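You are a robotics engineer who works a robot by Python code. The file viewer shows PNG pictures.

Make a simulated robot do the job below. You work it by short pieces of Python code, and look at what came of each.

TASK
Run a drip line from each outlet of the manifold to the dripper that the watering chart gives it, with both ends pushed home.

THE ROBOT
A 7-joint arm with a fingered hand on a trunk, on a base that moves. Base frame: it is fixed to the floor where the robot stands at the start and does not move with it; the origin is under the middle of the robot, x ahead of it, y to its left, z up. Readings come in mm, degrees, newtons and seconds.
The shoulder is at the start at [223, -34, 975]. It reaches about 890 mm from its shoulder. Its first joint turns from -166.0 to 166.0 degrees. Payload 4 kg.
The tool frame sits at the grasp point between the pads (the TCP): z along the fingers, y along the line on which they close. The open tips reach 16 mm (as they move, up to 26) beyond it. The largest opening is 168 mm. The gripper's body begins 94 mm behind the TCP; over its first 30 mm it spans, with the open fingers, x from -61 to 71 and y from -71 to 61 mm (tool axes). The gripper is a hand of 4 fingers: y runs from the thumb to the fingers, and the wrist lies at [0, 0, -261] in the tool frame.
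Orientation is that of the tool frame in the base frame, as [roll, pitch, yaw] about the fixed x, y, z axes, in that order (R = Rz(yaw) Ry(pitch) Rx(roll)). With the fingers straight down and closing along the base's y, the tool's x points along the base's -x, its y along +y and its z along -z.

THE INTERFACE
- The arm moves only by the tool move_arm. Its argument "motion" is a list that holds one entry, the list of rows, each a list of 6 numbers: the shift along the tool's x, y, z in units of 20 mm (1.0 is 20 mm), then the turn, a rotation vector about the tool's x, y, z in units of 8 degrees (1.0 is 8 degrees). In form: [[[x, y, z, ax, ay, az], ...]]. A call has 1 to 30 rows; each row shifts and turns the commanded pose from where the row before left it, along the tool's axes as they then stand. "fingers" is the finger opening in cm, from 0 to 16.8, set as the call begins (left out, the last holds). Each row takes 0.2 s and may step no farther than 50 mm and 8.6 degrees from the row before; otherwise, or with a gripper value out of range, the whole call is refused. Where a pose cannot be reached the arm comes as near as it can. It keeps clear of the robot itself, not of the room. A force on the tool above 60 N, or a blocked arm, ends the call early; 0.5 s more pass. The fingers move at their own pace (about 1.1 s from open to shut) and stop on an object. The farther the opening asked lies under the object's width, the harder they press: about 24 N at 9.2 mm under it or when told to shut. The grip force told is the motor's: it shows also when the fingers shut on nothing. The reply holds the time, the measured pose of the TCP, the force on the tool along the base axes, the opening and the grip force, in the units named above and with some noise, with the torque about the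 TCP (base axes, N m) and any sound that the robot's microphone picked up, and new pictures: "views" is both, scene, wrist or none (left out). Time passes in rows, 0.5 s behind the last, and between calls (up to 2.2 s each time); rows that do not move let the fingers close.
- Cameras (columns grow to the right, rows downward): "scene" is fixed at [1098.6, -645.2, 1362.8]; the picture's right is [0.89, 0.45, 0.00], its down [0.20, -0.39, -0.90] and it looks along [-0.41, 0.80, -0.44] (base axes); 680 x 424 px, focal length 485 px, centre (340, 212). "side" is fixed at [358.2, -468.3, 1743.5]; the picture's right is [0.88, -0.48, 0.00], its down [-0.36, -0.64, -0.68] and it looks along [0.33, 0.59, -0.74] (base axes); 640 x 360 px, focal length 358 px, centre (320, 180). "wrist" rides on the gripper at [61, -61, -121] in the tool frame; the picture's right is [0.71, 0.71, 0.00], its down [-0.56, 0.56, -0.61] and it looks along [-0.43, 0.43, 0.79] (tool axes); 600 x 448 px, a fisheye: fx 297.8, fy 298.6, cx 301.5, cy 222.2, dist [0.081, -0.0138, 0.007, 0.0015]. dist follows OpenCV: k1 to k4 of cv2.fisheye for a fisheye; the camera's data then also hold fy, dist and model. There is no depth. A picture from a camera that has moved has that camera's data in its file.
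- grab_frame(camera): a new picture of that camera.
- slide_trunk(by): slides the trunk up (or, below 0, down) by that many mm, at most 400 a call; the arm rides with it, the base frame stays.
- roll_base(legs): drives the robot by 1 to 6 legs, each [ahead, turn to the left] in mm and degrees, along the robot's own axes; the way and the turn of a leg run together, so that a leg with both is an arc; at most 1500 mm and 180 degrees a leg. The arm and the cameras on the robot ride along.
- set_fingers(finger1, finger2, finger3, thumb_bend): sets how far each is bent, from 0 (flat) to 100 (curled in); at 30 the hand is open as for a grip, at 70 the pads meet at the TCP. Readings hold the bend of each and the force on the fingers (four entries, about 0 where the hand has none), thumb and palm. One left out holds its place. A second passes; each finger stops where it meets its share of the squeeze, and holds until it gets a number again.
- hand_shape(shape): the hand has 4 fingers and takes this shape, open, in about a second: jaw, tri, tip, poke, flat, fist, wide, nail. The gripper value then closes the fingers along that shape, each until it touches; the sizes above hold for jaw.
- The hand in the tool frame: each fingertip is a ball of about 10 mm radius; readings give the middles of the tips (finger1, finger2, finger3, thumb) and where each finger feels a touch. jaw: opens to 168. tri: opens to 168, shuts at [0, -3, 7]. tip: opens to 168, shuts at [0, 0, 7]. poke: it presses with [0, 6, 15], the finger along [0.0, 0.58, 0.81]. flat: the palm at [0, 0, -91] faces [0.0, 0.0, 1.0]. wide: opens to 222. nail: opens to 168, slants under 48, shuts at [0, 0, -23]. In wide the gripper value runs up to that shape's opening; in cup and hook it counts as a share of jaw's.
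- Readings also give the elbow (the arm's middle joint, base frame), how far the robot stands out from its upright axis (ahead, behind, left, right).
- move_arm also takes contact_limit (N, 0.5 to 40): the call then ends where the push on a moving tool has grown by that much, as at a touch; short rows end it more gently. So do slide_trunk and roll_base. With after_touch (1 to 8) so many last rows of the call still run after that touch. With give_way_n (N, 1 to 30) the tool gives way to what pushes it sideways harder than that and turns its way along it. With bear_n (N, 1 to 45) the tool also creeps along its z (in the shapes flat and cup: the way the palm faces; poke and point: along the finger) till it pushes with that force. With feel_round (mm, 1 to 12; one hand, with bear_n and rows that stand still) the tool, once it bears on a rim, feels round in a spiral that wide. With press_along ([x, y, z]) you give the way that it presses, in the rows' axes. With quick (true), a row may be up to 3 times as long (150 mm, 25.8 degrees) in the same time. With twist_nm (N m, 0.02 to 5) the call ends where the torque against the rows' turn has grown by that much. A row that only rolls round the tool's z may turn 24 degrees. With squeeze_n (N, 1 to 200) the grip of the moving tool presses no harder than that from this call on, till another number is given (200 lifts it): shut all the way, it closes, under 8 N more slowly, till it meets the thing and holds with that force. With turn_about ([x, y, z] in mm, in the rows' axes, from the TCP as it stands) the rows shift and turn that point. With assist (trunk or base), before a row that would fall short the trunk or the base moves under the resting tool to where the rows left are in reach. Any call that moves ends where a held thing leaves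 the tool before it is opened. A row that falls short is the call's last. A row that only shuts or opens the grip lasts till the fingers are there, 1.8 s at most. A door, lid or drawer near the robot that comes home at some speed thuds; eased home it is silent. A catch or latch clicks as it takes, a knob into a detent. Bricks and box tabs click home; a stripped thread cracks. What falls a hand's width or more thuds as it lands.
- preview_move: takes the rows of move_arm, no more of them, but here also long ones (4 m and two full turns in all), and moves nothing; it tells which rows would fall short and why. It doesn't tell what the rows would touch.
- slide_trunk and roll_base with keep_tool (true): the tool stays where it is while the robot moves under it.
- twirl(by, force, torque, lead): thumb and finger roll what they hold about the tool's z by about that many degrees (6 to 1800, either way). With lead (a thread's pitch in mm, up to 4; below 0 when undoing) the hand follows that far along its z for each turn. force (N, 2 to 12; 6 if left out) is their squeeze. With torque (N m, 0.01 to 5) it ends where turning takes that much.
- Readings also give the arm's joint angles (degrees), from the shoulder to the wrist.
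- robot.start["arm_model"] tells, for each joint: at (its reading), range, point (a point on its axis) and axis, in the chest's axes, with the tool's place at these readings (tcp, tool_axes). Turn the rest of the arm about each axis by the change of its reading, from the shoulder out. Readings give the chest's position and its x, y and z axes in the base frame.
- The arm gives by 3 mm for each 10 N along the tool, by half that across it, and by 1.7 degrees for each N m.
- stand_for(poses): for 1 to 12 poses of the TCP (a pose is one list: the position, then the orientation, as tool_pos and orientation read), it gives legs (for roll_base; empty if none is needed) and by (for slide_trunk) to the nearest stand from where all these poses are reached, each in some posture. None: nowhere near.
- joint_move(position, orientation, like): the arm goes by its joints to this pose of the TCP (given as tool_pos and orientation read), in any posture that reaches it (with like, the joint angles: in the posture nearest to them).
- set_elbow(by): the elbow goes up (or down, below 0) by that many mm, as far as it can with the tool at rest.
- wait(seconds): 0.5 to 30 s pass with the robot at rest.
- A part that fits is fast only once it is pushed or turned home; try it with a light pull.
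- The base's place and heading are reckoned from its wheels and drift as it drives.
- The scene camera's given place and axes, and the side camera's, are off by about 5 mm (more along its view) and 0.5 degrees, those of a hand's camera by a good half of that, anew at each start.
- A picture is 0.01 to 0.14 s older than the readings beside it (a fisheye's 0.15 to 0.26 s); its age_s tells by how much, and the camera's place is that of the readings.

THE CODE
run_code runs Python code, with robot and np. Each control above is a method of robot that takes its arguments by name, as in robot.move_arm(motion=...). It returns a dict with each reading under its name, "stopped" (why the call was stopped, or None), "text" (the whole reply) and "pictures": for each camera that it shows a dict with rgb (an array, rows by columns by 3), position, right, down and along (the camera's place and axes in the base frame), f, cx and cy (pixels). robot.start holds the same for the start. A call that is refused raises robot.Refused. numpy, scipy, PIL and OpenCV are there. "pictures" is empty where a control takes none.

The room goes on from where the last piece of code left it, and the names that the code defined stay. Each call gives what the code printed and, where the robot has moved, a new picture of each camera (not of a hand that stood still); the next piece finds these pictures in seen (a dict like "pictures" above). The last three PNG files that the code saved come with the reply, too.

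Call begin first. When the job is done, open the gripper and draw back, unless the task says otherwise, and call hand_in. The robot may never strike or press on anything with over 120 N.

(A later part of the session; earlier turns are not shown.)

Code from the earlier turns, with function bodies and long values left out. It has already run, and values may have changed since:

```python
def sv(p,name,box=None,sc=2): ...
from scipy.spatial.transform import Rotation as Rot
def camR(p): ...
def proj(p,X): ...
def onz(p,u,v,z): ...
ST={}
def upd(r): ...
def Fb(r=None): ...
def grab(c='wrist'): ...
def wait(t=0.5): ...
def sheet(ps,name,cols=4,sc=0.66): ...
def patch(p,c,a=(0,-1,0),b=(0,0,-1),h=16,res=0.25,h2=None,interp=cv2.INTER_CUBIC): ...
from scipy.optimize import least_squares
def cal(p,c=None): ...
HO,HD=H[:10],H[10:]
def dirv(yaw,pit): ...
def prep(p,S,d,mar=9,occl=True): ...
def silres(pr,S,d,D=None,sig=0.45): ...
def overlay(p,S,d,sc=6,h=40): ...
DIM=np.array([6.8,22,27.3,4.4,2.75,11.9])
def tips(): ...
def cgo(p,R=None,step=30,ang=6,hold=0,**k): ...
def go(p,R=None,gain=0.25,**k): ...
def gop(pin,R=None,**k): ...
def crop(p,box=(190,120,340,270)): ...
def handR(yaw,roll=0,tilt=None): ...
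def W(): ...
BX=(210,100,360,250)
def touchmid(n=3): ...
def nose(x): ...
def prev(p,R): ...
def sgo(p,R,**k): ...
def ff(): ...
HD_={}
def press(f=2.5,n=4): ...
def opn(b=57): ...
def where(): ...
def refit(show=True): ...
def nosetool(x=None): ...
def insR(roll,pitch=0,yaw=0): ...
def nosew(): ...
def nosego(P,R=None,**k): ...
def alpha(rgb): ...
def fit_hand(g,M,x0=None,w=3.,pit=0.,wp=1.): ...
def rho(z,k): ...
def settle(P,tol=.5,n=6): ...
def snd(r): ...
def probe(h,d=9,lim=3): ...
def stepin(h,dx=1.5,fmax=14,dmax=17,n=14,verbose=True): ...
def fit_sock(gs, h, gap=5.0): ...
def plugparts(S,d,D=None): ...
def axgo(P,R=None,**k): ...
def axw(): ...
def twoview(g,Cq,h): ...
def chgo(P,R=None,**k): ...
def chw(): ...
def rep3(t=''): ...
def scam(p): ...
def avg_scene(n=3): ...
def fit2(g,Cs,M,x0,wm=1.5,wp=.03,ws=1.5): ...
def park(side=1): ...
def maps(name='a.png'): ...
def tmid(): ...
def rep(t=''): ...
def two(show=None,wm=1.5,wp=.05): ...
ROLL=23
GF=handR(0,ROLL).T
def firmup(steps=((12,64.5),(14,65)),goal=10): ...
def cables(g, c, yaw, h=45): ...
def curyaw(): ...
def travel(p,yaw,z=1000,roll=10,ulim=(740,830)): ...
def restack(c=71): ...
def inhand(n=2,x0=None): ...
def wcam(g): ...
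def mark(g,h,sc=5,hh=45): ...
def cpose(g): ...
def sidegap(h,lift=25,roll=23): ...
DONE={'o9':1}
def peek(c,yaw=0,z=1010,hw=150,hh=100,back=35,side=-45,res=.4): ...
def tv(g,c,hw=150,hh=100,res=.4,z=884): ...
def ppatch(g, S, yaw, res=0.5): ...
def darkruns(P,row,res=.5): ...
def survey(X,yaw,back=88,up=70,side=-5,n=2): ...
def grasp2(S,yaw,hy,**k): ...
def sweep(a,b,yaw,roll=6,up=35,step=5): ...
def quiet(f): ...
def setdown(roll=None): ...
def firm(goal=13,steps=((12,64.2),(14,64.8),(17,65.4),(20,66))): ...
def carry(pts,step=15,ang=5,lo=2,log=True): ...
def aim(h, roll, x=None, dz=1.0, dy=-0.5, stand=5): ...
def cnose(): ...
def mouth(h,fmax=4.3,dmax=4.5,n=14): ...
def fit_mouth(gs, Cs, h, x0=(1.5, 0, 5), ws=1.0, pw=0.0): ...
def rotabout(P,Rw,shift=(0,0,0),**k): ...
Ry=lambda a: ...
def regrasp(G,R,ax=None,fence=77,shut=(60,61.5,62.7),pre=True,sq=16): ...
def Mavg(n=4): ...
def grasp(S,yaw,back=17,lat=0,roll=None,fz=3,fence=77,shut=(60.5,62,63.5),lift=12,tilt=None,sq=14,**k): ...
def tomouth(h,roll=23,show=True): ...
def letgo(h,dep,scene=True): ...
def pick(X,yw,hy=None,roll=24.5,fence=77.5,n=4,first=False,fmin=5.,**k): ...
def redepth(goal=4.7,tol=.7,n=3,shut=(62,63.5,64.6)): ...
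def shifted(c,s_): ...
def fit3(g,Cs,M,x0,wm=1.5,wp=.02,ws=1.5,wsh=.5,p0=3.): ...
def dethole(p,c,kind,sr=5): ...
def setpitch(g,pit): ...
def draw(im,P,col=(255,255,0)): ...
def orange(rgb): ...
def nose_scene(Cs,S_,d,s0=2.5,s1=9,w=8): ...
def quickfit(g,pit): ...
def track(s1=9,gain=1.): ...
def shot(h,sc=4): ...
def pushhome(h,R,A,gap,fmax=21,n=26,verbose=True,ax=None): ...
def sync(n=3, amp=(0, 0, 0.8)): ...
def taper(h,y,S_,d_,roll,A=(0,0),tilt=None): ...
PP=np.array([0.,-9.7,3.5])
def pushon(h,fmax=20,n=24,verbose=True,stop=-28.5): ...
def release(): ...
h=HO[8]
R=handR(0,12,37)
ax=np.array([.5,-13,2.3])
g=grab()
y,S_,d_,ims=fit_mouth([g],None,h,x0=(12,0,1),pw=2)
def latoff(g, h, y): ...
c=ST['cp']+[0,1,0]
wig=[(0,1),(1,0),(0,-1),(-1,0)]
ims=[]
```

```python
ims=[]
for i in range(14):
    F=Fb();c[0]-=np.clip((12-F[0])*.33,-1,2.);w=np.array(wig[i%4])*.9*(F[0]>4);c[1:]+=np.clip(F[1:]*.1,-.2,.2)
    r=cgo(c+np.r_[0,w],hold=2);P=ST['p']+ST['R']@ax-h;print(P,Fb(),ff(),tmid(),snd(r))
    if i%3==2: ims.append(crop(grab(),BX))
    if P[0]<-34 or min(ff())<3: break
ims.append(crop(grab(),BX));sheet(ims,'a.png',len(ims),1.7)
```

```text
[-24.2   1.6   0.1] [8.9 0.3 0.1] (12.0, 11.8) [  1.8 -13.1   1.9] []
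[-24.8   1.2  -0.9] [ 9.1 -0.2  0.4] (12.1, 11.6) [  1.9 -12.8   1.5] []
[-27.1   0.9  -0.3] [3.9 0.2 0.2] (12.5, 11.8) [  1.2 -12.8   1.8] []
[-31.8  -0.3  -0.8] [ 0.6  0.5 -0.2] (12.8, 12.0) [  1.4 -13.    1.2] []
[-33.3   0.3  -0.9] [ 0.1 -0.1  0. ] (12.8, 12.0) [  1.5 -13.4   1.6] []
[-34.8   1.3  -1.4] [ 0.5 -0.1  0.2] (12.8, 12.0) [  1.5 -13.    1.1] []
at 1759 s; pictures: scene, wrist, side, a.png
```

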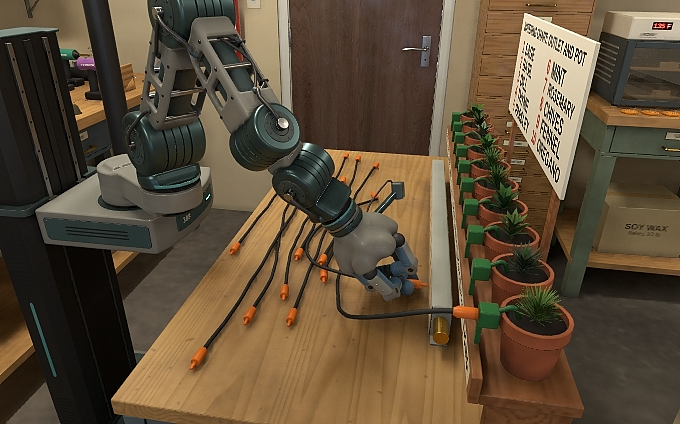

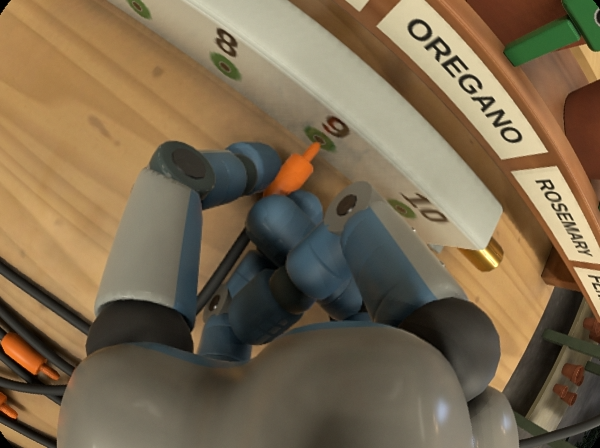

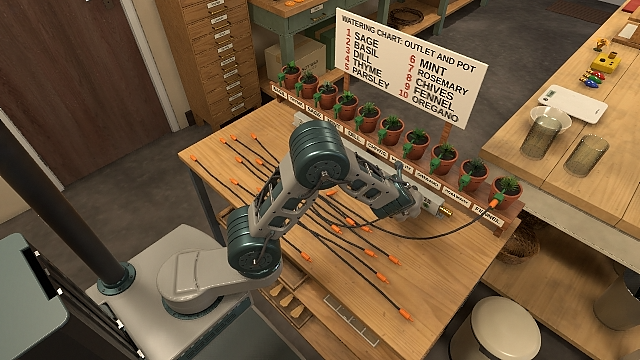

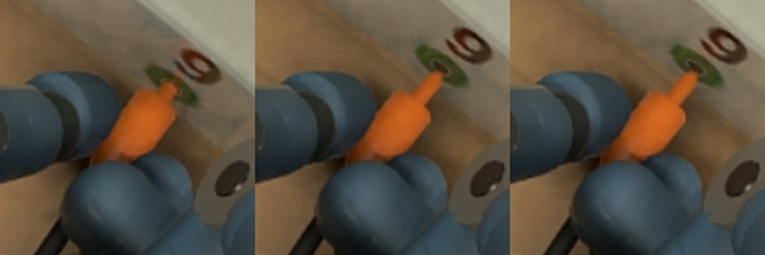

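```python
cgo(c+[-3,0,0],hold=2);c9=ST['cp'].copy();ga=grab();pa=dethole(wcam(ga),HO[8],'o')[1]
h=HO[9];cgo(c9+[0,-60,0],step=10,hold=2);gb=grab();pb=dethole(wcam(gb),h,'o')[1]
e=proj(wcam(gb),h+[0,1,0])-proj(wcam(gb),h);print(pa,pb,(pb-pa)@e/(e@e),ff(),tmid())
HD_['M']=touchmid(2);HD_['x']=np.array([2,12.8,3,0,-7,17.]);x=quickfit(grab(),-7);print(x,nose(x),nosew()-h,ST['R']@nosetool()[1])
ST['E']=np.zeros(3);cgo(ST['cp']+[0,float(np.clip((pb-pa)@e/(e@e),-1.5,1.5)),0]);print(cnose()-h)
dep=mouth(h,fmax=7,dmax=7,n=16);sheet([mark(ga,HO[8]),mark(gb,h),mark(grab(),h)],'a.png',3,1)
```

```text
[323.  134.9] [322.  133.2] 0.9574917762951016 (12.5, 11.8) [  1.2 -12.3   1.6]
[ 2.  12.5  3.  -1.9 -7.  19.6] [33.2 11.5 -0.8] [-7.5 -1.8  0.8] [ 1.  -0.1  0. ]
[-6.1  0.1  0. ]
   [-0.1  0.1  0. ] depth -0.1 F [-0.2 -0.2 -0. ] (12.4, 11.7) []
   [0.9 0.1 0. ] depth 0.6 F [-0.9 -0.3 -0.1] (12.3, 11.7) []
   [1.9 0.1 0. ] depth 0.9 F [-2.6  0.5  0.3] (12.7, 11.8) []
   [2.9 0.1 0. ] depth 1.8 F [-2.8  1.4  0.2] (11.4, 11.6) []
   [3.9 0.6 0. ] depth 2.1 F [-4.5  0.6 -0.1] (12.2, 11.3) []
   [4.9 0.8 0. ] depth 2.6 F [-5.8  1.   0.5] (11.5, 11.2) []
   [5.9 1.2 0. ] depth 3.1 F [-7.2  1.5 -0.1] (11.7, 11.5) []
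at 1773 s; pictures: scene, wrist, side, a.png
```

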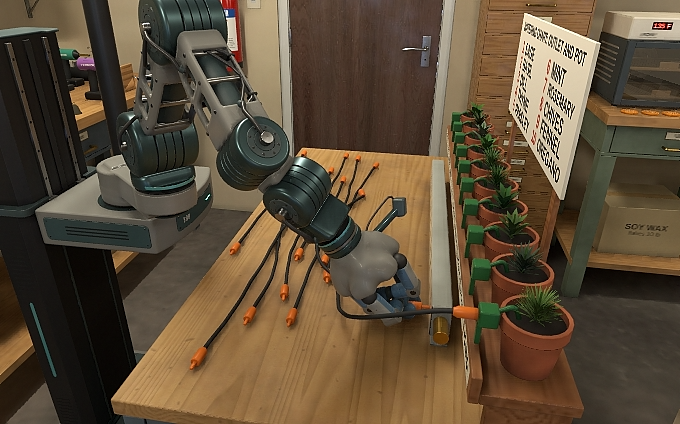

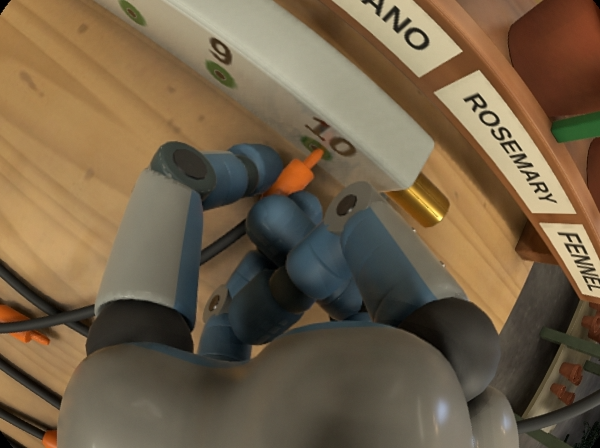

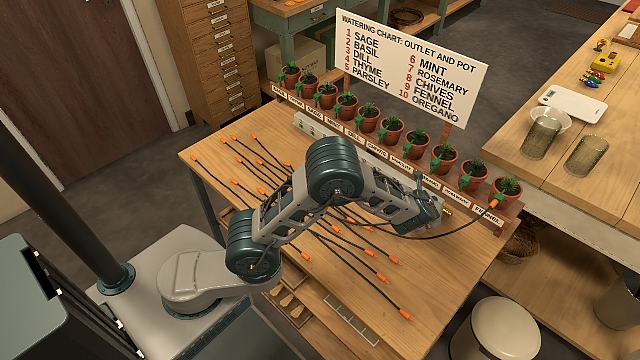

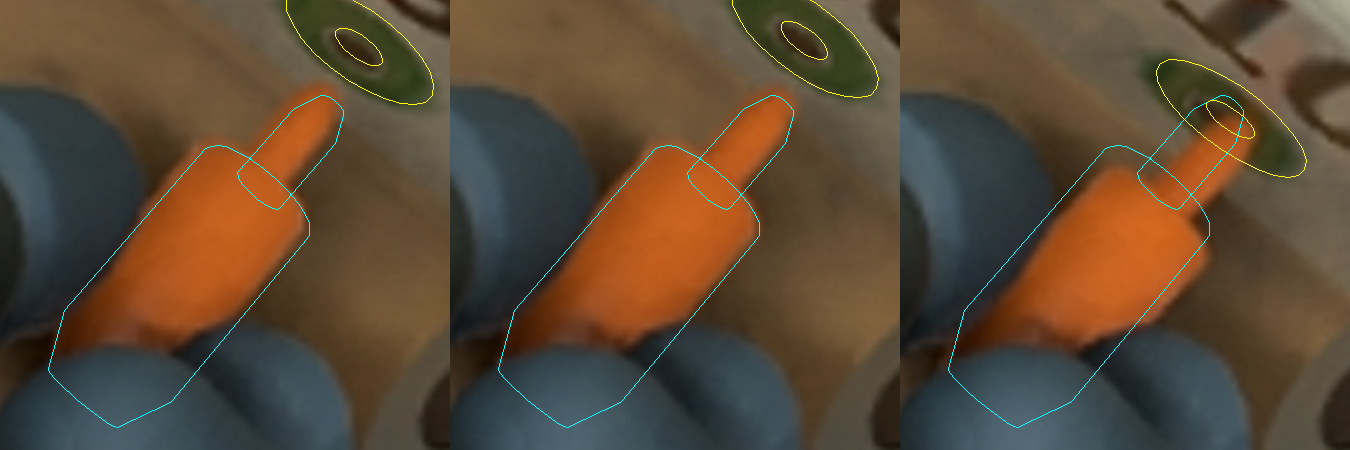

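```python
def holeimg(g,h,kind):
    c=wcam(g);m,uv,X=dethole(c,h,kind);return m,onz(c,uv[0],uv[1],h[2]+0.)
def aim2(h,kind,R=None,stands=(14,10,7),scene=True,dz=.6,end=3.5,verbose=True):
    R=ST['cR'] if R is None else R;Es=[];Hs=[];H=h.copy();ims=[]
    for a in stands:
        cgo(H+[-a,0,dz]-R@nosetool()[0],R,step=8,ang=4,hold=2)
        if scene: tip,d=track();g=ST['tr'][0]
        else: g=grab();quickfit(g,HD_['x'][4]);d=R@nosetool()[1]
        nt=nosetool()[0];c=ST['cp']+ST['cR']@nt;p_,R_=cpose(g);rn=g['tp']+g['tR']@nt
        Es+=[rn-c,p_+R_@nt-c];Ez=np.mean(Es,0)[2]
        cam=wcam(g);m,uv,X=dethole(cam,h,kind);Hi=onz(cam,uv[0],uv[1],h[2]+(rn-c)[2]-Ez)
        if m>.45: Hs.append(c[1]+(Hi-rn)[1])
        H=np.array([h[0]-np.mean(Es,0)[0],np.mean(Hs) if Hs else h[1]-np.mean(Es,0)[1],h[2]-Ez])
        if verbose: print('   aim',a,'match',m,'hole-nose',(Hi-rn)[:2],'H-h',H-h,'x',HD_['x'],'dir',np.degrees(d[1:]),ff())
    ST['E']=h-H;ST['ims']=[mark(g,h)]
    cgo(H+[-end,0,dz]-R@nosetool()[0],R,step=6,hold=1)
cgo(ST['cp']+[-14,0,0],step=4,hold=1);HD_['M']=touchmid(2);print(HD_['M'],ff());HD_['x'][2]=(GF.T@HD_['M'])[2];HD_['x'][5]=17;quickfit(grab(),-3);tip,d=track();print(HD_['x'],tip-h,d)
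R=insR(12,pitch=0);print(np.degrees(np.arccos(-R[2,2])))
aim2(h,'o',R);dep=mouth(h,fmax=6,dmax=7,n=14);ST['ims']+=[mark(grab(),h)];sheet(ST['ims'],'a.png',2,1.2)
```

```text
[  2.3 -12.1   1.5] (11.7, 10.6)
[ 2.  12.1  4.6 -6.6 -4.7 17.9] [-10.9  -2.2   3.9] [ 1.  -0.2  0.1]
35.15963494421493
   aim 14 match 0.95 hole-nose [14.2  1.7] H-h [1.3 1.8 0.4] x [ 2.  11.8  4.6 -6.2 -3.1 17.6] dir [0.6 1.8] (11.0, 10.4)
   aim 10 match 0.94 hole-nose [ 8.4 -0.4] H-h [1.3 1.6 0.6] x [ 2.  11.9  4.6 -6.4 -2.4 17.7] dir [0.3 2.5] (11.1, 10.2)
   aim 7 match 0.94 hole-nose [6.2 0.3] H-h [1.1 1.7 0.7] x [ 2.  11.9  4.6 -6.5 -1.7 17.6] dir [0.5 3.1] (11.1, 10.2)
   [-0.5  0.   0.6] depth -0.6 F [-0.3  0.7  0.1] (10.9, 11.0) []
   [0.5 0.  0.6] depth 0.2 F [-0.7  0.9 -0.2] (10.8, 11.1) []
   [1.5 0.3 0.6] depth 0.8 F [-1.8  0.6  0.1] (11.1, 11.0) []
   [2.5 0.5 0.6] depth 1.1 F [-3.4  0.3  0.1] (11.7, 11.4) []
   [3.5 0.5 0.6] depth 2.1 F [-3.4  0.4 -0. ] (11.9, 11.3) []
   [4.5 0.5 0.6] depth 2.8 F [-4.3  0.7 -0.4] (11.6, 11.4) []
   [5.5 0.8 0.6] depth 4.1 F [-3.4  0.3  0.4] (12.2, 11.2) []
   [6.5 0.8 0.6] depth 4.7 F [-4.5 -0.2  0.5] (12.3, 11.3) []
   [7.5 0.8 0.6] depth 5.0 F [-6.1  0.2 -0. ] (11.9, 11.1) []
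at 1789 s; pictures: scene, wrist, side, a.png
```

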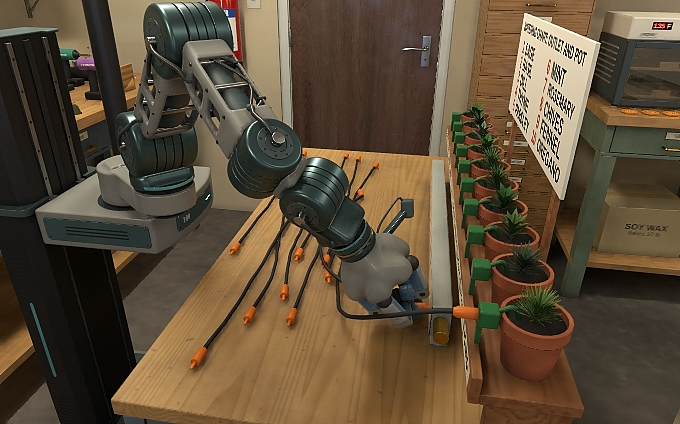

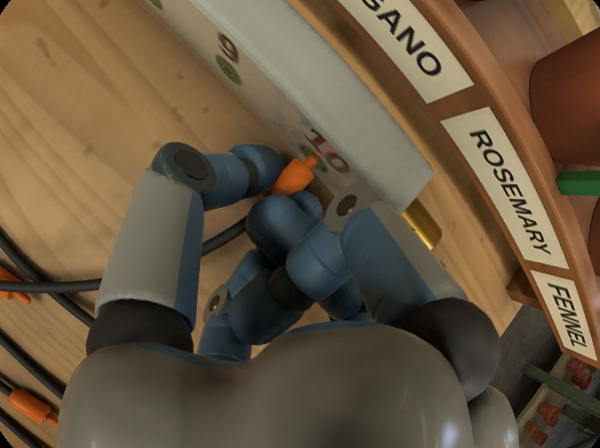

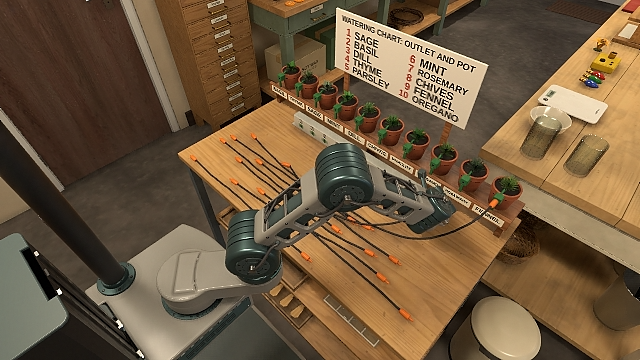

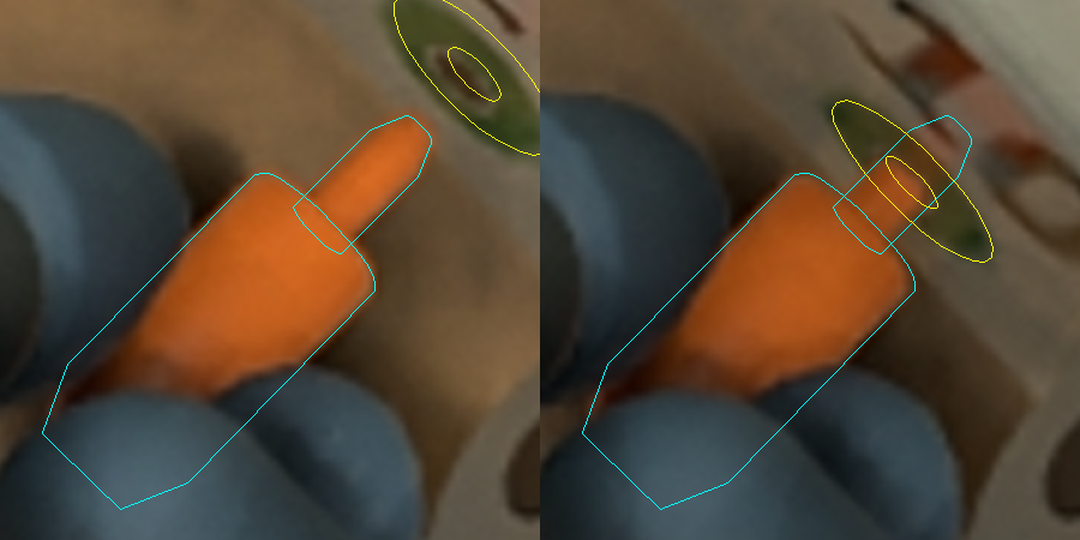

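```python
def taper(h,y,S_,d_,roll,A=(0,0),tilt=32):
    R=handR(y[1]*.5,roll,tilt+max(y[2],0)*.4);E=ST['E'];A=np.r_[0,A]
    G=S_-32*d_+A-E
    upd(robot.set_fingers(finger3=77.5,thumb_bend=57))
    cgo(G-1.5*d_-R@(PP+[0,-3.5,0]),R,step=5,ang=4,squeeze_n=18);cgo(G-R@PP,R,step=3,hold=1)
    for b in (63,65.5,67,68): upd(robot.set_fingers(thumb_bend=b))
    wait(1.);print('  gripped',Fb(),ff(),ST['r']['touch'][2:])
    if min(ff())<2: cgo(ST['cp']+2*d_,hold=2);print('  on',Fb(),ff(),ST['r']['touch'][2:])
    M=tmid()
    if M is None: return False
    up=np.clip((GF.T@M)[2]-(GF.T@PP)[2],-3,6);off=ST['cR']@GF[:,2]*up*.8
    L=np.linalg.norm(S_-32*d_-h);T=h+[-L+1,0,0]+A-E-off*[0,1,1]
    R2=handR(0,roll,tilt);cgo(T-R2@PP,R2,step=2.5,ang=2,hold=2);print('  level',round(up,1),Fb(),ff(),ST['r']['touch'][2:])
    return min(ff())>1.5
def seat(h,dep,roll,scene=False,sag=2.5,A=None,verbose=False):
    A=(cnose()-h)[1:] if A is None else A;F=Fb()
    cgo(ST['cp']+[min(0,F[0]*.3),0,0],hold=1);opn(57);cgo(ST['cp']+ST['cR']@[0,2,0]);cgo(ST['cp']+[-14,0,0]+ST['cR']@[0,1,-4],step=5,hold=2)
    g=grab();Cs=avg_scene(2) if scene else None
    y,S_,d_,ims=fit_mouth([g],Cs,h,x0=(max(dep,1),0,sag),pw=0 if scene else 3)
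    if not scene: y[2]=sag;d_=dirv(y[1],y[2]);S_=h+(y[0]-DIM[5])*d_
    print('  in mouth',y);ST['ims']=ST.get('ims',[])[-2:]+ims[:1]
    if not taper(h,y,S_,d_,roll,A): print('no taper grip');return False
    L=pushon(h,verbose=verbose);g=grab();ST['ims']+=[overlay(wcam(g),h,dirv(0,0),5,45)];return L
L=seat(h,dep,15,verbose=True);sheet(ST['ims'],'a.png',4,.75)
```

```text
in mouth [ 3.3 -4.4  2.5 -0.1  0.6]
  gripped [-1.2  0.7 -0.1] (1.7, 5.0) [[2.5, -3.8, -3.1], [5.2, -12.2, 6.7]]
  on [-4.   0.7  0. ] (3.7, 4.9) [[3.1, -5.3, 0.6], [4.8, -10.8, 7.1]]
  level 0.9 [-2.9  0.6 -0.1] (2.4, 5.4) [[2.8, -4.8, 0.8], [4.5, -11.2, 6.8]]
   [-40.6   0.5   0.3] F [-6.9  0.4 -0.8] (6.1, 4.8) [ 4.6 -8.2  4.9] []
   [-39.6   1.2  -0.2] F [-10.7   0.6  -1. ] (7.8, 6.2) [ 4.8 -8.4  7.2] []
   [-38.5   0.   -2. ] F [-15.1   1.3  -0.9] (10.2, 6.9) [ 4.8 -8.5  6.2] []
   [-34.5   1.1  -1.2] F [-13.7   1.9  -0.8] (7.3, 6.3) [ 4.3 -8.   5.7] []
   [-33.4   1.6   0. ] F [-13.5   1.4  -2.6] (6.9, 6.5) [ 4.6 -8.1  4. ] []
   [-34.1   3.   -1.2] F [-15.3   1.2  -1.4] (7.1, 8.3) [ 4.5 -7.7  4. ] []
   [-33.7   3.   -1.7] F [-18.4   3.5  -0.3] (6.8, 9.2) [ 4.  -7.6  3.5] []
   [-33.7   2.9  -1.5] F [-19.6   3.5  -1. ] (6.3, 10.0) [ 4.5 -7.7  2.9] []
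   [-32.5   3.2  -0.5] F [-19.9   2.6  -0.9] (5.8, 10.8) [ 4.8 -8.2  4.5] []
   [-32.3   3.4  -1. ] F [-21.4   2.3   1.6] (6.9, 11.0) [ 5.  -7.6  4.5] []
   [-31.2   2.9  -2. ] F [-19.4   2.3   2.3] (6.3, 10.4) [ 4.4 -7.7  4.7] []
  end: at [-32.4   3.1  -1.2] F [-20.1   2.6   0.5] steps 11 from -40.6 touch [[6.0, -3.8, 2.5], [2.8, -11.6, 6.8]] (6.3, 10.4)
at 1813 s; pictures: scene, wrist, side, a.png
```

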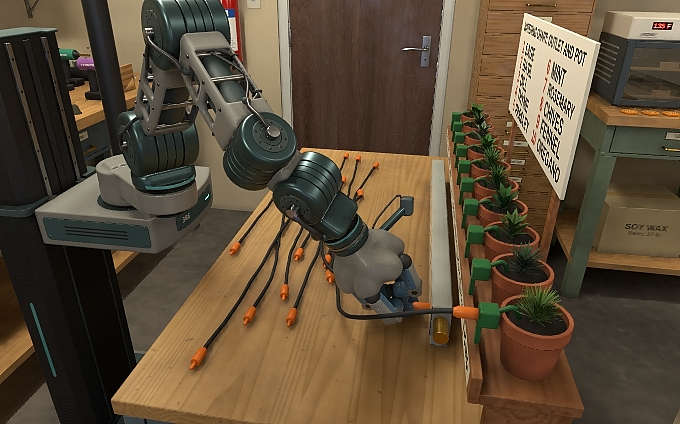

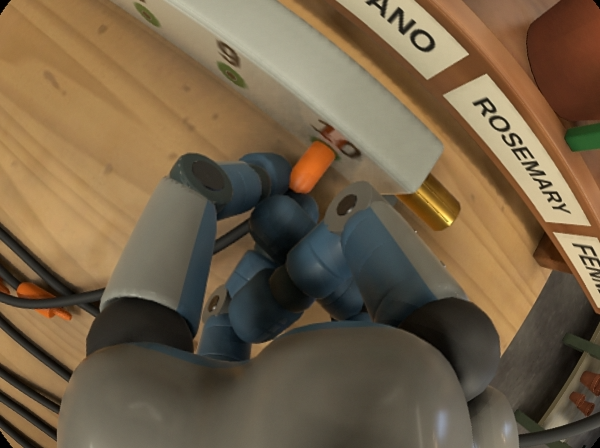

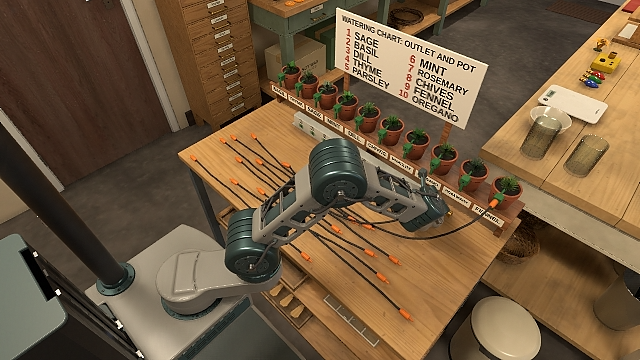

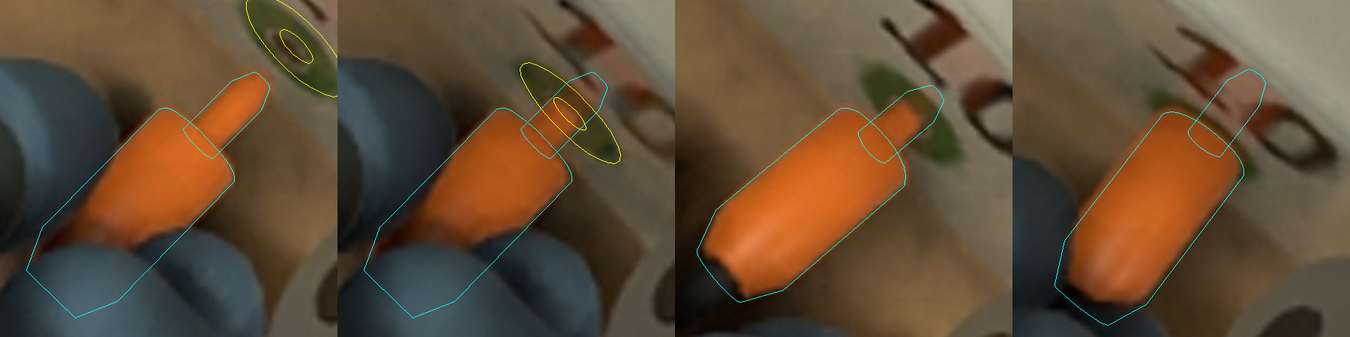

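```python
release();DONE.pop('o9');DONE['o10']=1
go(ST['cp']+[-15,20,50]);g=peek([760,-65],yaw=45,back=85,side=-10,z=985);sv(tv(g,[760,-20],160,110,.32),'a.png',None,1)
```

```text
at 1822 s; pictures: scene, wrist, side, a.png
```

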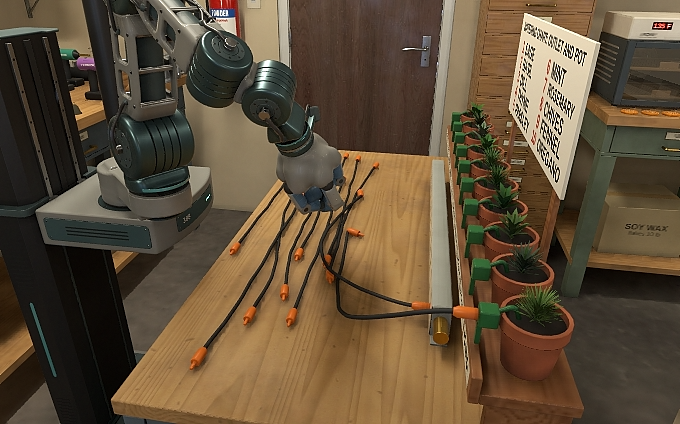

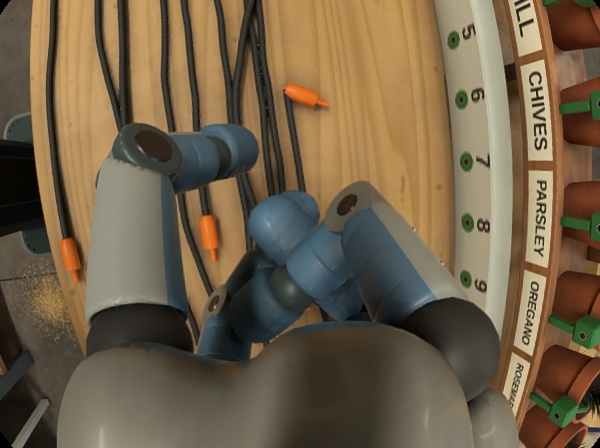

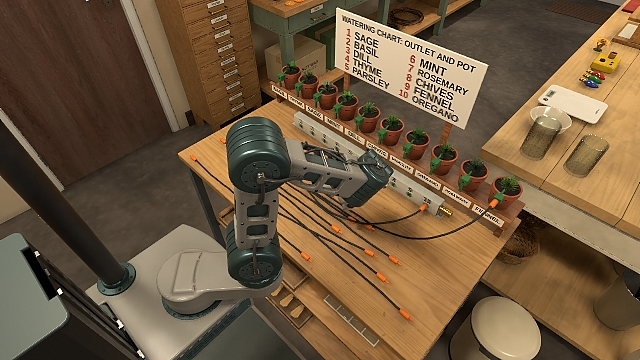

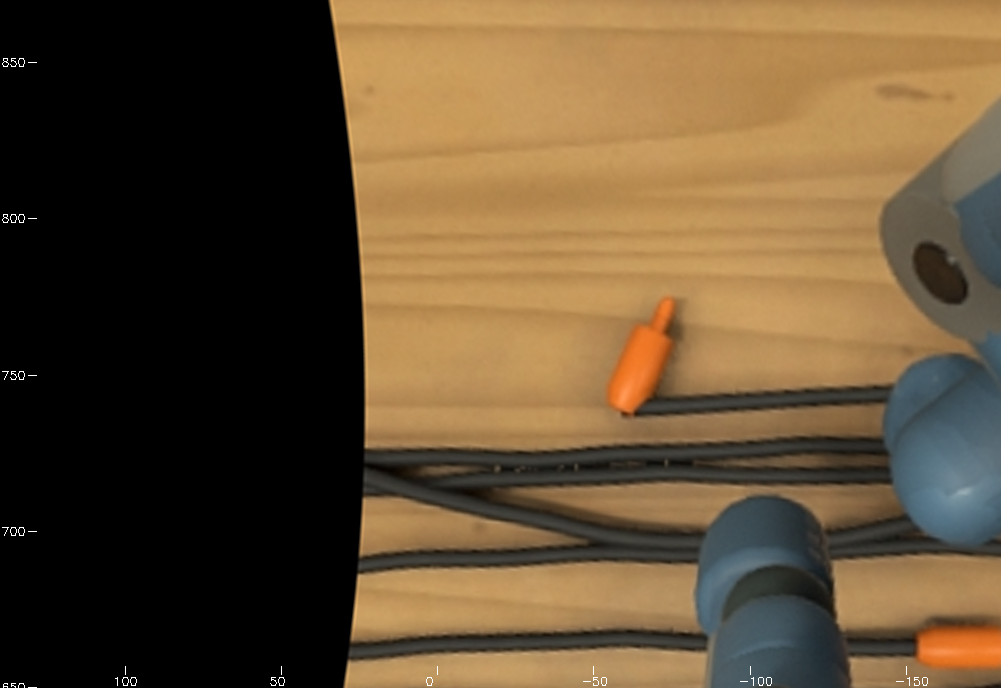

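```python
def sweep(a,b,yaw,roll=0,up=35,step=5):
    R=handR(yaw,roll);t=tips()[3]
    go(np.r_[a,max(935,min(W()[1,2],975))]-R@t,R);go(np.r_[a,899]-R@t,R);quiet(lambda:go(np.r_[a,885]-R@t,R,step=2,contact_limit=1.5,gain=0));z=min((ST['cp']+R@t)[2]+.3,894);print('thumb z',W()[1,2].round(1),round(z,1))
    for q in np.atleast_2d(b): cgo(np.r_[q,z]-R@t,R,step=step)
    cgo(ST['cp']+[0,0,up],step=15)
def arc(J,y0,y1,r=30,off=26,pad=7):
    s_=np.sign(y1-y0);a=np.linspace(y0-s_*(off+pad),y1-s_*off,max(2,int(abs(y1-y0)/20)+2));return [np.array(J[:2])+r*dirv(t,0)[:2] for t in a]
pts=arc([738,-60],-21,90);sweep(pts[0],pts[1:],30)
sweep([734,-8],[[712,-14],[710,-42]],30)
S,yw,hy=survey([740,-35],85);sv(ST['P'],'a.png',None,2)
```

```text
thumb z 891.3 893.2
thumb z 892.5 894
off [-2.2  0.7 -3.2 -0.4 -1.  -2.4] [34.5, -7.1, 45.1, 77.7, -83.3, 68.6, 64.0]
survey [726.8 -32.8 886.3] 95.6 0.16 cable {33: np.float64(0.5), 43: np.float64(-0.2), 53: np.float64(-0.2), 63: np.float64(0.0), 73: np.float64(-0.2)} hand yaw 95.6
at 1844 s; pictures: scene, wrist, side, a.png
```

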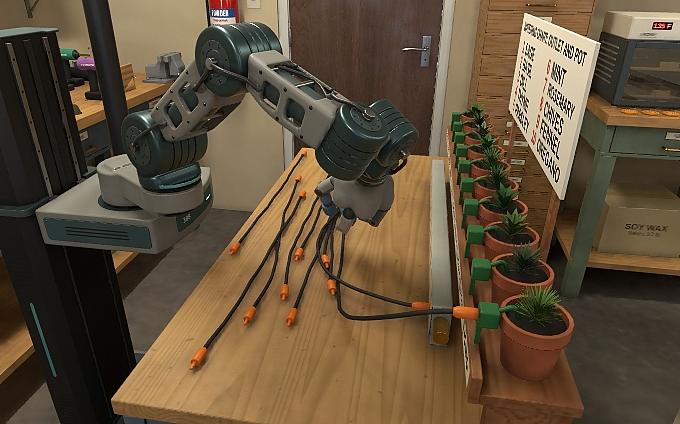

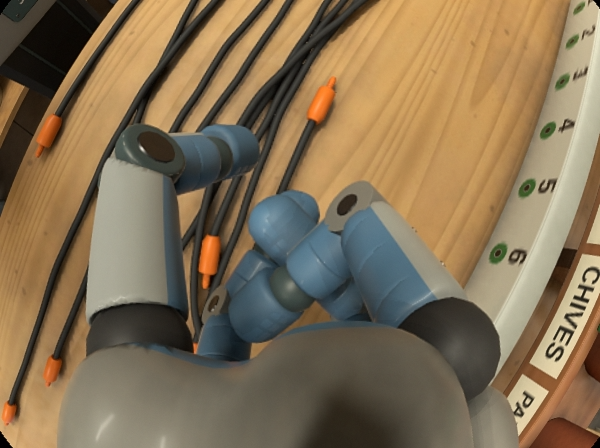

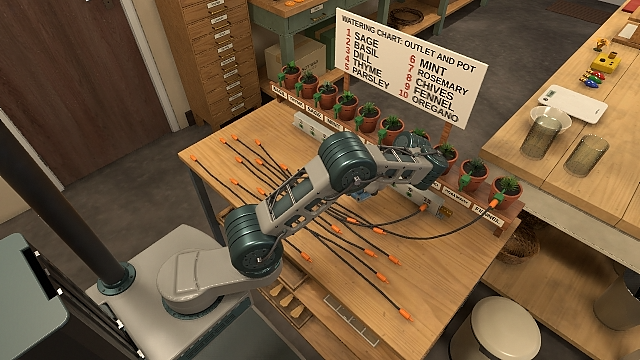

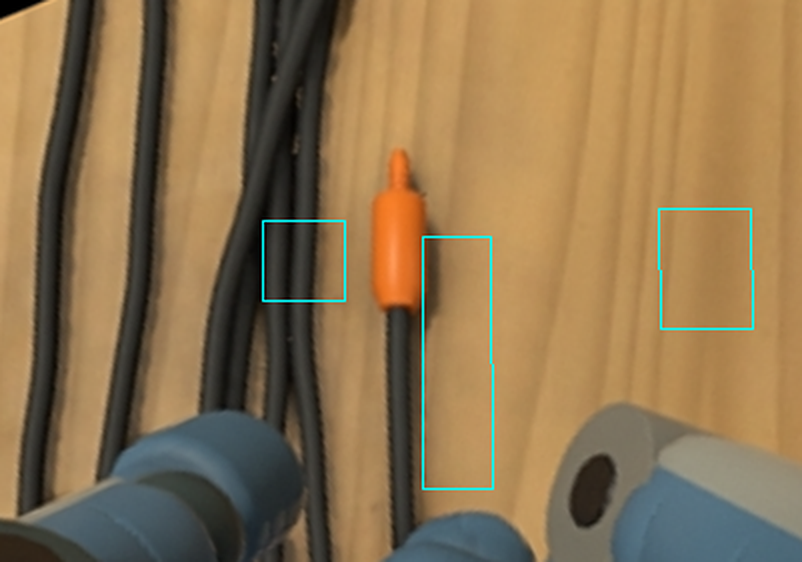

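```python
sgo([760,-30,960],handR(40,5))
sweep([716,0],[[700,-12],[698,-40],[700,-65]],30)
S,yw,hy=survey(S,88,up=55);sv(ST['P'],'a.png',None,2);print(prev(S-17*dirv(yw,0),handR(yw,24.5)))
```

```text
off [ 1.2  1.2 -0.4 -0.2 -0.8 -1.6] [36.3, -31.2, 0.7, 133.0, -25.2, 23.2, 63.5]
off [ 0.   3.2 -2.6 -0.2 -0.5 -1.6] [31.5, -39.7, -14.7, 146.8, -9.8, 18.6, 76.1]
off [ 3.4  1.5 -2.6 -0.3 -0.5 -1. ] [37.5, -49.0, -0.4, 147.8, -7.9, 3.2, 75.8]
thumb z 892.1 892.8
survey [723.9 -33.5 886.3] 96.6 0.2 cable {33: np.float64(-1.0), 43: np.float64(-1.0), 53: np.float64(-1.5), 63: np.float64(-1.5), 73: np.float64(-2.0)} hand yaw 97.1
every row is in reach
at 1859 s; pictures: scene, wrist, side, a.png
```

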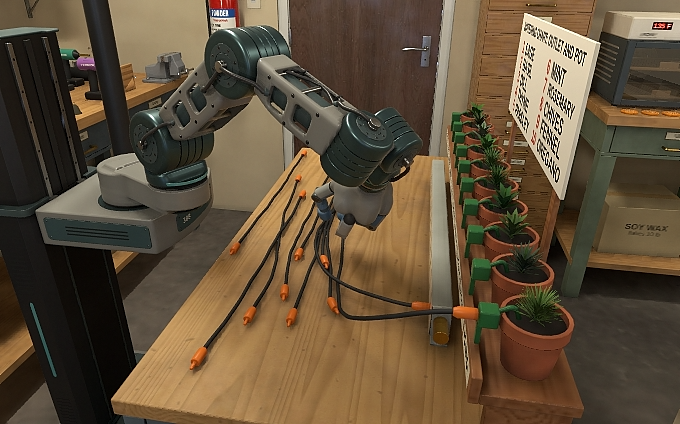

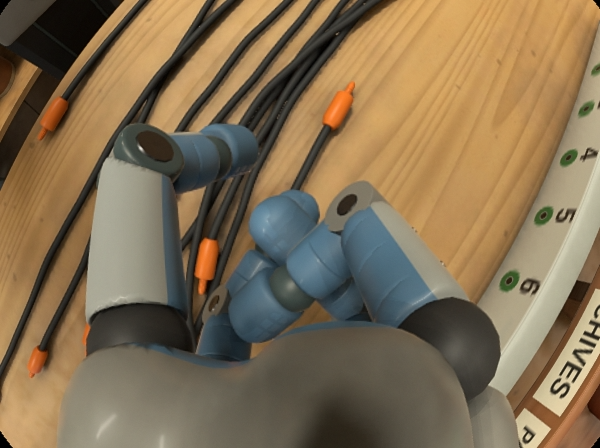

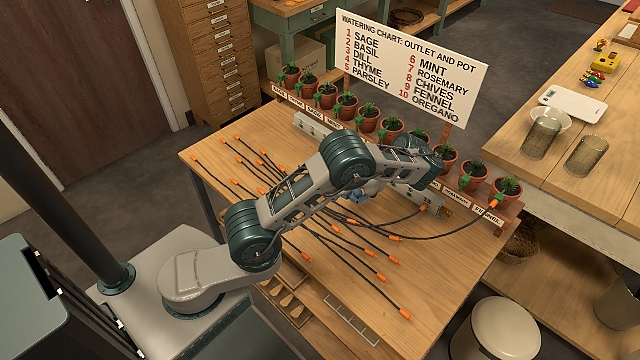

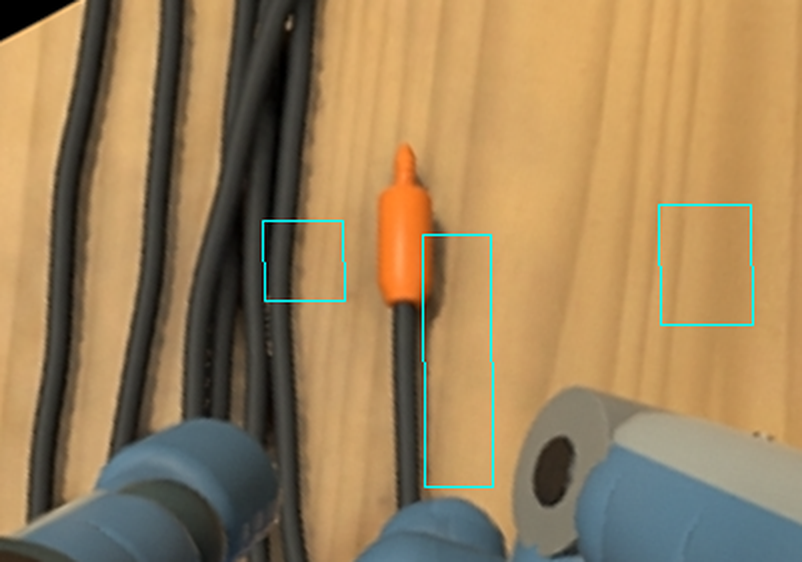

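```python
def acam(g):
    a,b=cal(g),wcam(g);q=dict(a);q['position']=(a['position']+b['position'])/2
    q['right'],q['down'],q['along']=Rot.from_matrix([camR(a).T,camR(b).T]).mean().as_matrix().T;return q
def fit_table(ps,S,yaw,zfix=None,pit=None,sigs=(2,1,.45)):
    x=np.r_[S,yaw,0.]
    if zfix: x[2]=zfix
    free=[0,1,3]+([] if zfix else [2])+([4] if pit else [])
    for sig in sigs:
        prs=[q for q in(prep(acam(p),x[:3],dirv(*x[3:5]),12 if sig>1 else 6) for p in ps) if q]
        def f(y):
            z=x.copy();z[free]=y;return np.concatenate([silres(pr,z[:3],dirv(*z[3:5]),None,sig) for pr in prs])
        o=least_squares(f,x[free],loss='soft_l1',f_scale=.3,max_nfev=25);x[free]=o.x
    return x,np.sqrt(np.mean(o.fun**2))
def ppatch(g,S,yaw,res=.5):
    d=dirv(yaw,0);l=np.array([-d[1],d[0],0]);c=np.r_[S[:2],883]-20*d
    return patch(acam(g),c,a=-l,b=-d,h=100,h2=70,res=res).copy()
def grasp(S,yaw,back=17,lat=0,roll=None,fz=3,fence=77,shut=(60.5,62,63.5),lift=12,tilt=None,sq=14,op=57,**k):
    roll=ROLL if roll is None else roll
    R=handR(yaw,roll,tilt);d=dirv(yaw,0);G=S-back*d+lat*np.array([-d[1],d[0],0])
    sgo([G[0],G[1],915],R,squeeze_n=sq)
    upd(robot.set_fingers(finger3=fence,thumb_bend=op));t0=tips()[2]
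    sgo([G[0],G[1],898],R)
    quiet(lambda:gop([G[0],G[1],884],R,step=2,contact_limit=2,gain=0));wait(.5)
    press(fz);a=(Fb()[2].round(1),ff(),W()[:,2].round(1))
    if W()[0,2]>892.5 or ff()[0]<.5: print('too high',a);where();go(ST['cp']+[0,0,25]);return False
    for b in shut:
        if b>op: upd(robot.set_fingers(thumb_bend=b))
    b_=(Fb()[2].round(1),ff(),W()[:,2].round(1))
    r=go(ST['cp']+[0,0,lift],gain=0,step=4);wait(.5);print('down',*a,'shut',*b_,'up',ff(),ST['r']['bend'][2:])
    if min(ff())<1.5: print('no hold');return False
    return True
h=HO[8]
if pick(S,yw,hy,op=59.5,lat=-1,n=3):
    inhand(1);ims=[crop(HD_['g'],BX)]
    try: carry([([745,-55,915],78,23),([785,-85,920],55,20),([820,-140,920],32,17),([843,-205,915],12,14),([856,h[1],908],0,12)])
    finally: sheet(ims,'a.png',6,1.4)
```

```text
down 4.5 (6.2, 0.1) [891.1 894.2] shut 6.7 (6.6, 13.4) [889.8 890.3] up (5.7, 4.5) [77.0, 64.0]
   hold [  2.7  -4.7  -0.3  -0.6 -19.1   7.1] (5.6, 4.5)
down 4.9 (5.9, 0.0) [892.  895.1] shut 5.5 (8.6, 8.0) [892.  890.9] up (6.6, 6.2) [76.0, 63.0]
   hold [  2.   -5.8   3.3   0.3 -18.6   7.3] (6.7, 6.2)
in hand [ 3.6 12.9  1.1 -0.9 -0.4 15.4] 0.21 M [  1.1 -12.4   5.3] nose [30.9 12.5  0.9] ff (6.6, 6.2)
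[745 -55 915] 78 (6.7, 6.1) [  0.6 -12.6   5.3]
[785 -85 920] 55 (6.4, 6.2) [  0.2 -12.2   4.7]
[ 820 -140  920] 32 (6.4, 6.1) [  0.7 -12.5   4.8]
[ 843 -205  915] 12 (6.3, 6.0) [  0.6 -12.1   5.6]
[ 856. -252.  908.] 0 (6.4, 6.1) [  1.7 -11.9   5.5]
at 1897 s; pictures: scene, wrist, side, a.png
```

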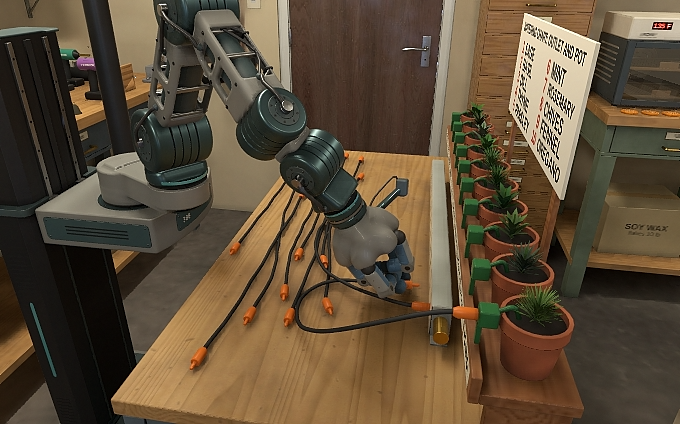

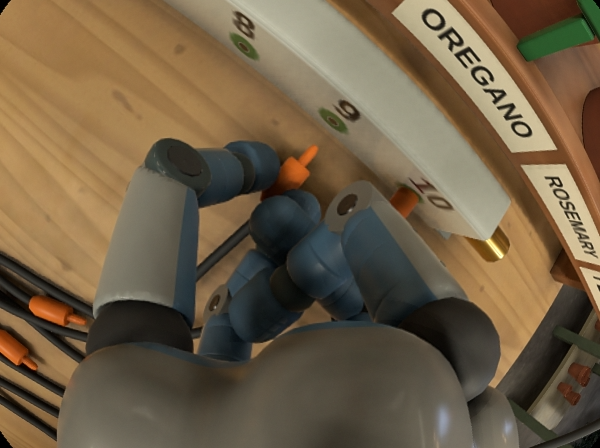

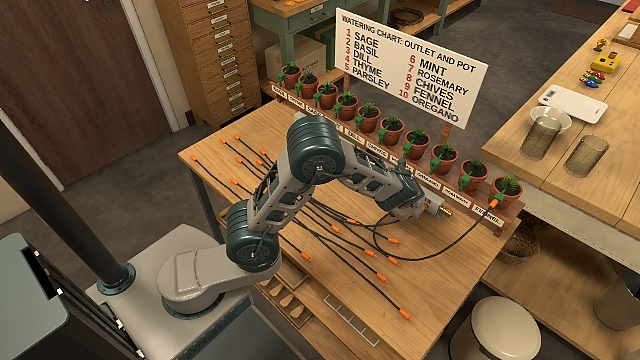

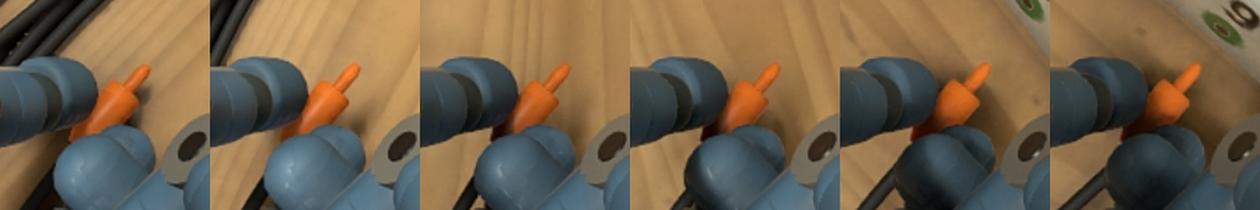

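```python
def prep_aim(h,roll,scene=True,pit=None):
    M=touchmid(2)
    if M is not None: HD_['M']=M
    HD_['x'][[0,2]]=(GF.T@HD_['M'])[[0,2]];quickfit(grab(),HD_['x'][4] if pit is None else pit)
    if scene: track()
    R=insR(roll,pitch=0);tl=np.degrees(np.arcsin((R@[0,0,1])[0]));print('  x',HD_['x'],'tilt',round(tl,1))
    if tl<29: R=Ry(-(29-tl))@R
    return R
R=prep_aim(h,12);aim2(h,'o',R);dep=mouth(h,fmax=4.6,dmax=5,n=14);ST['ims']+=[mark(grab(),h)]
if dep>2.3 and min(ff())>2: L=seat(h,dep,12)
sheet(ST['ims'],'a.png',4,.75)
```

```text
x [ 3.3 12.9  1.2 -0.1 -5.1 16.5] tilt 34.6
   aim 14 match 0.95 hole-nose [13.7  0.5] H-h [-0.2  0.6 -0.8] x [ 3.3 13.3  1.2 -0.7 -5.1 16.3] dir [-0.7  0.1] (6.5, 6.0)
   aim 10 match 0.95 hole-nose [10.5 -0.6] H-h [0.1 0.3 0. ] x [ 3.3 13.4  1.2 -0.7 -5.6 16.3] dir [-0.7 -0.5] (6.5, 5.9)
   aim 7 match 0.92 hole-nose [6.3 0.2] H-h [ 0.1  0.4 -0. ] x [ 3.3 13.1  1.2 -0.3 -5.4 16.3] dir [-0.2 -0.4] (6.4, 6.0)
   [-0.5 -0.   0.6] depth -0.3 F [ 0.6 -0.1  0. ] (6.5, 6.0) []
   [ 0.5 -0.   0.6] depth 0.2 F [-0.8  0.3 -0.3] (7.0, 6.1) []
   [ 1.5 -0.   0.6] depth 0.9 F [-1.6 -0.4  0.1] (7.2, 6.1) []
   [ 2.5 -0.   0.6] depth 1.4 F [-2.7 -0.5 -0.2] (7.3, 6.3) []
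   [ 3.5 -0.   0.6] depth 2.4 F [-2.8 -0.5 -0.2] (7.2, 6.2) []
   [ 4.5 -0.   0.6] depth 3.0 F [-3.8 -0.6 -0.4] (6.7, 6.1) []
   [ 5.5 -0.2  0.6] depth 3.9 F [-4.  -0.1  0.2] (6.2, 6.0) []
   [ 6.5 -0.2  0.6] depth 4.6 F [-4.7  0.3 -0.1] (5.8, 6.1) []
  in mouth [ 1.1 -4.   2.5 -1.3  0.7]
  gripped [-1.2  0.4 -0.3] (0.0, 2.6) [None, [4.7, -10.7, 8.4]]
  on [-4.2  0.7 -0.1] (0.0, 3.4) [None, [4.2, -10.6, 8.5]]
no taper grip
at 1921 s; pictures: scene, wrist, side, a.png
```

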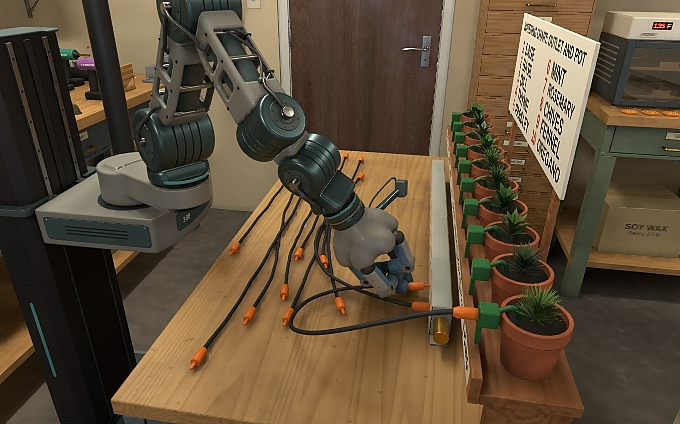

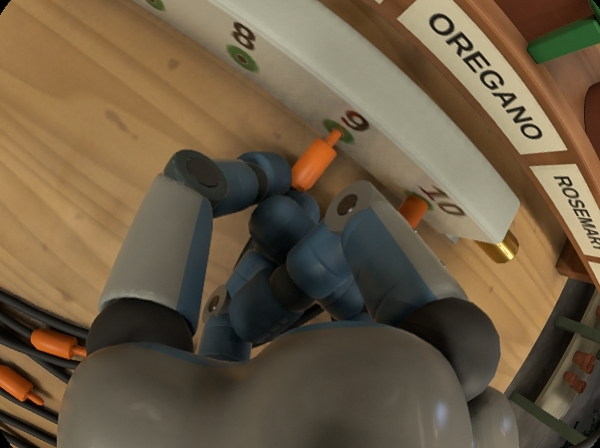

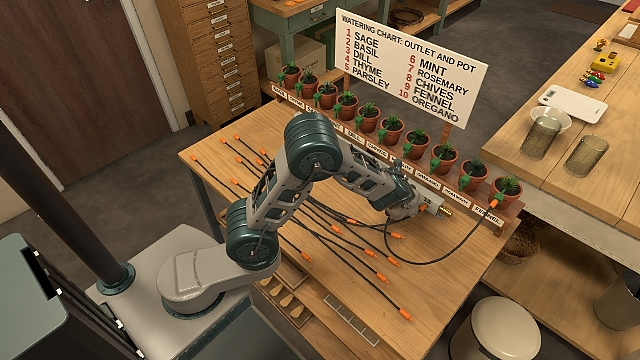

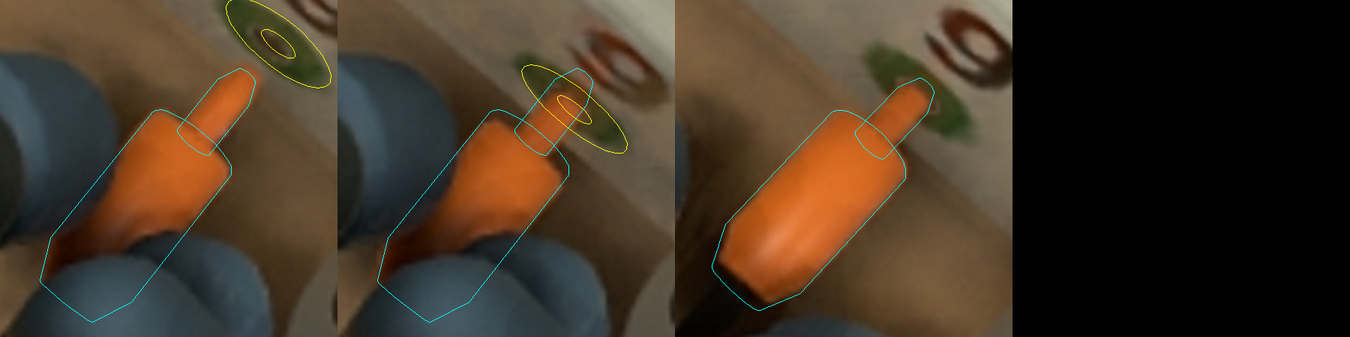

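```python
def reseat(h,roll,A,x0=(2,0,8),scene=True,verbose=True,sag=None):
    F=Fb();cgo(ST['cp']+[min(0,F[0]*.4),0,0],hold=1);opn(57);cgo(ST['cp']+ST['cR']@[0,2,0]);cgo(h+[-47,0,3]-ST['E']-ST['cR']@(PP+[0,-4,0]),step=5,hold=2)
    g=grab();Cs=avg_scene(3) if scene else None
    y,S_,d_,ims=fit_mouth([g],Cs,h,x0=x0,pw=0 if scene else 3);print('  in mouth',y)
    if Cs:
        dz=[nose_scene(Cs,S_,d_,s0=a,s1=b,w=11) for a,b in((-20,-14),(-8,-2))];print('  scene dz',np.round(dz,1))
    ST['ims']=ims;return y,S_,d_
A=np.array([-.2,.6]);y,S_,d_=reseat(h,12,A);sheet(ST['ims'],'a.png',2,1.2)
```

```text
in mouth [ 2.3 -0.5  9.5 -0.   0.2 -0.3 -0.3]
  scene dz [1.4 1.9]
at 1926 s; pictures: scene, wrist, side, a.png
```

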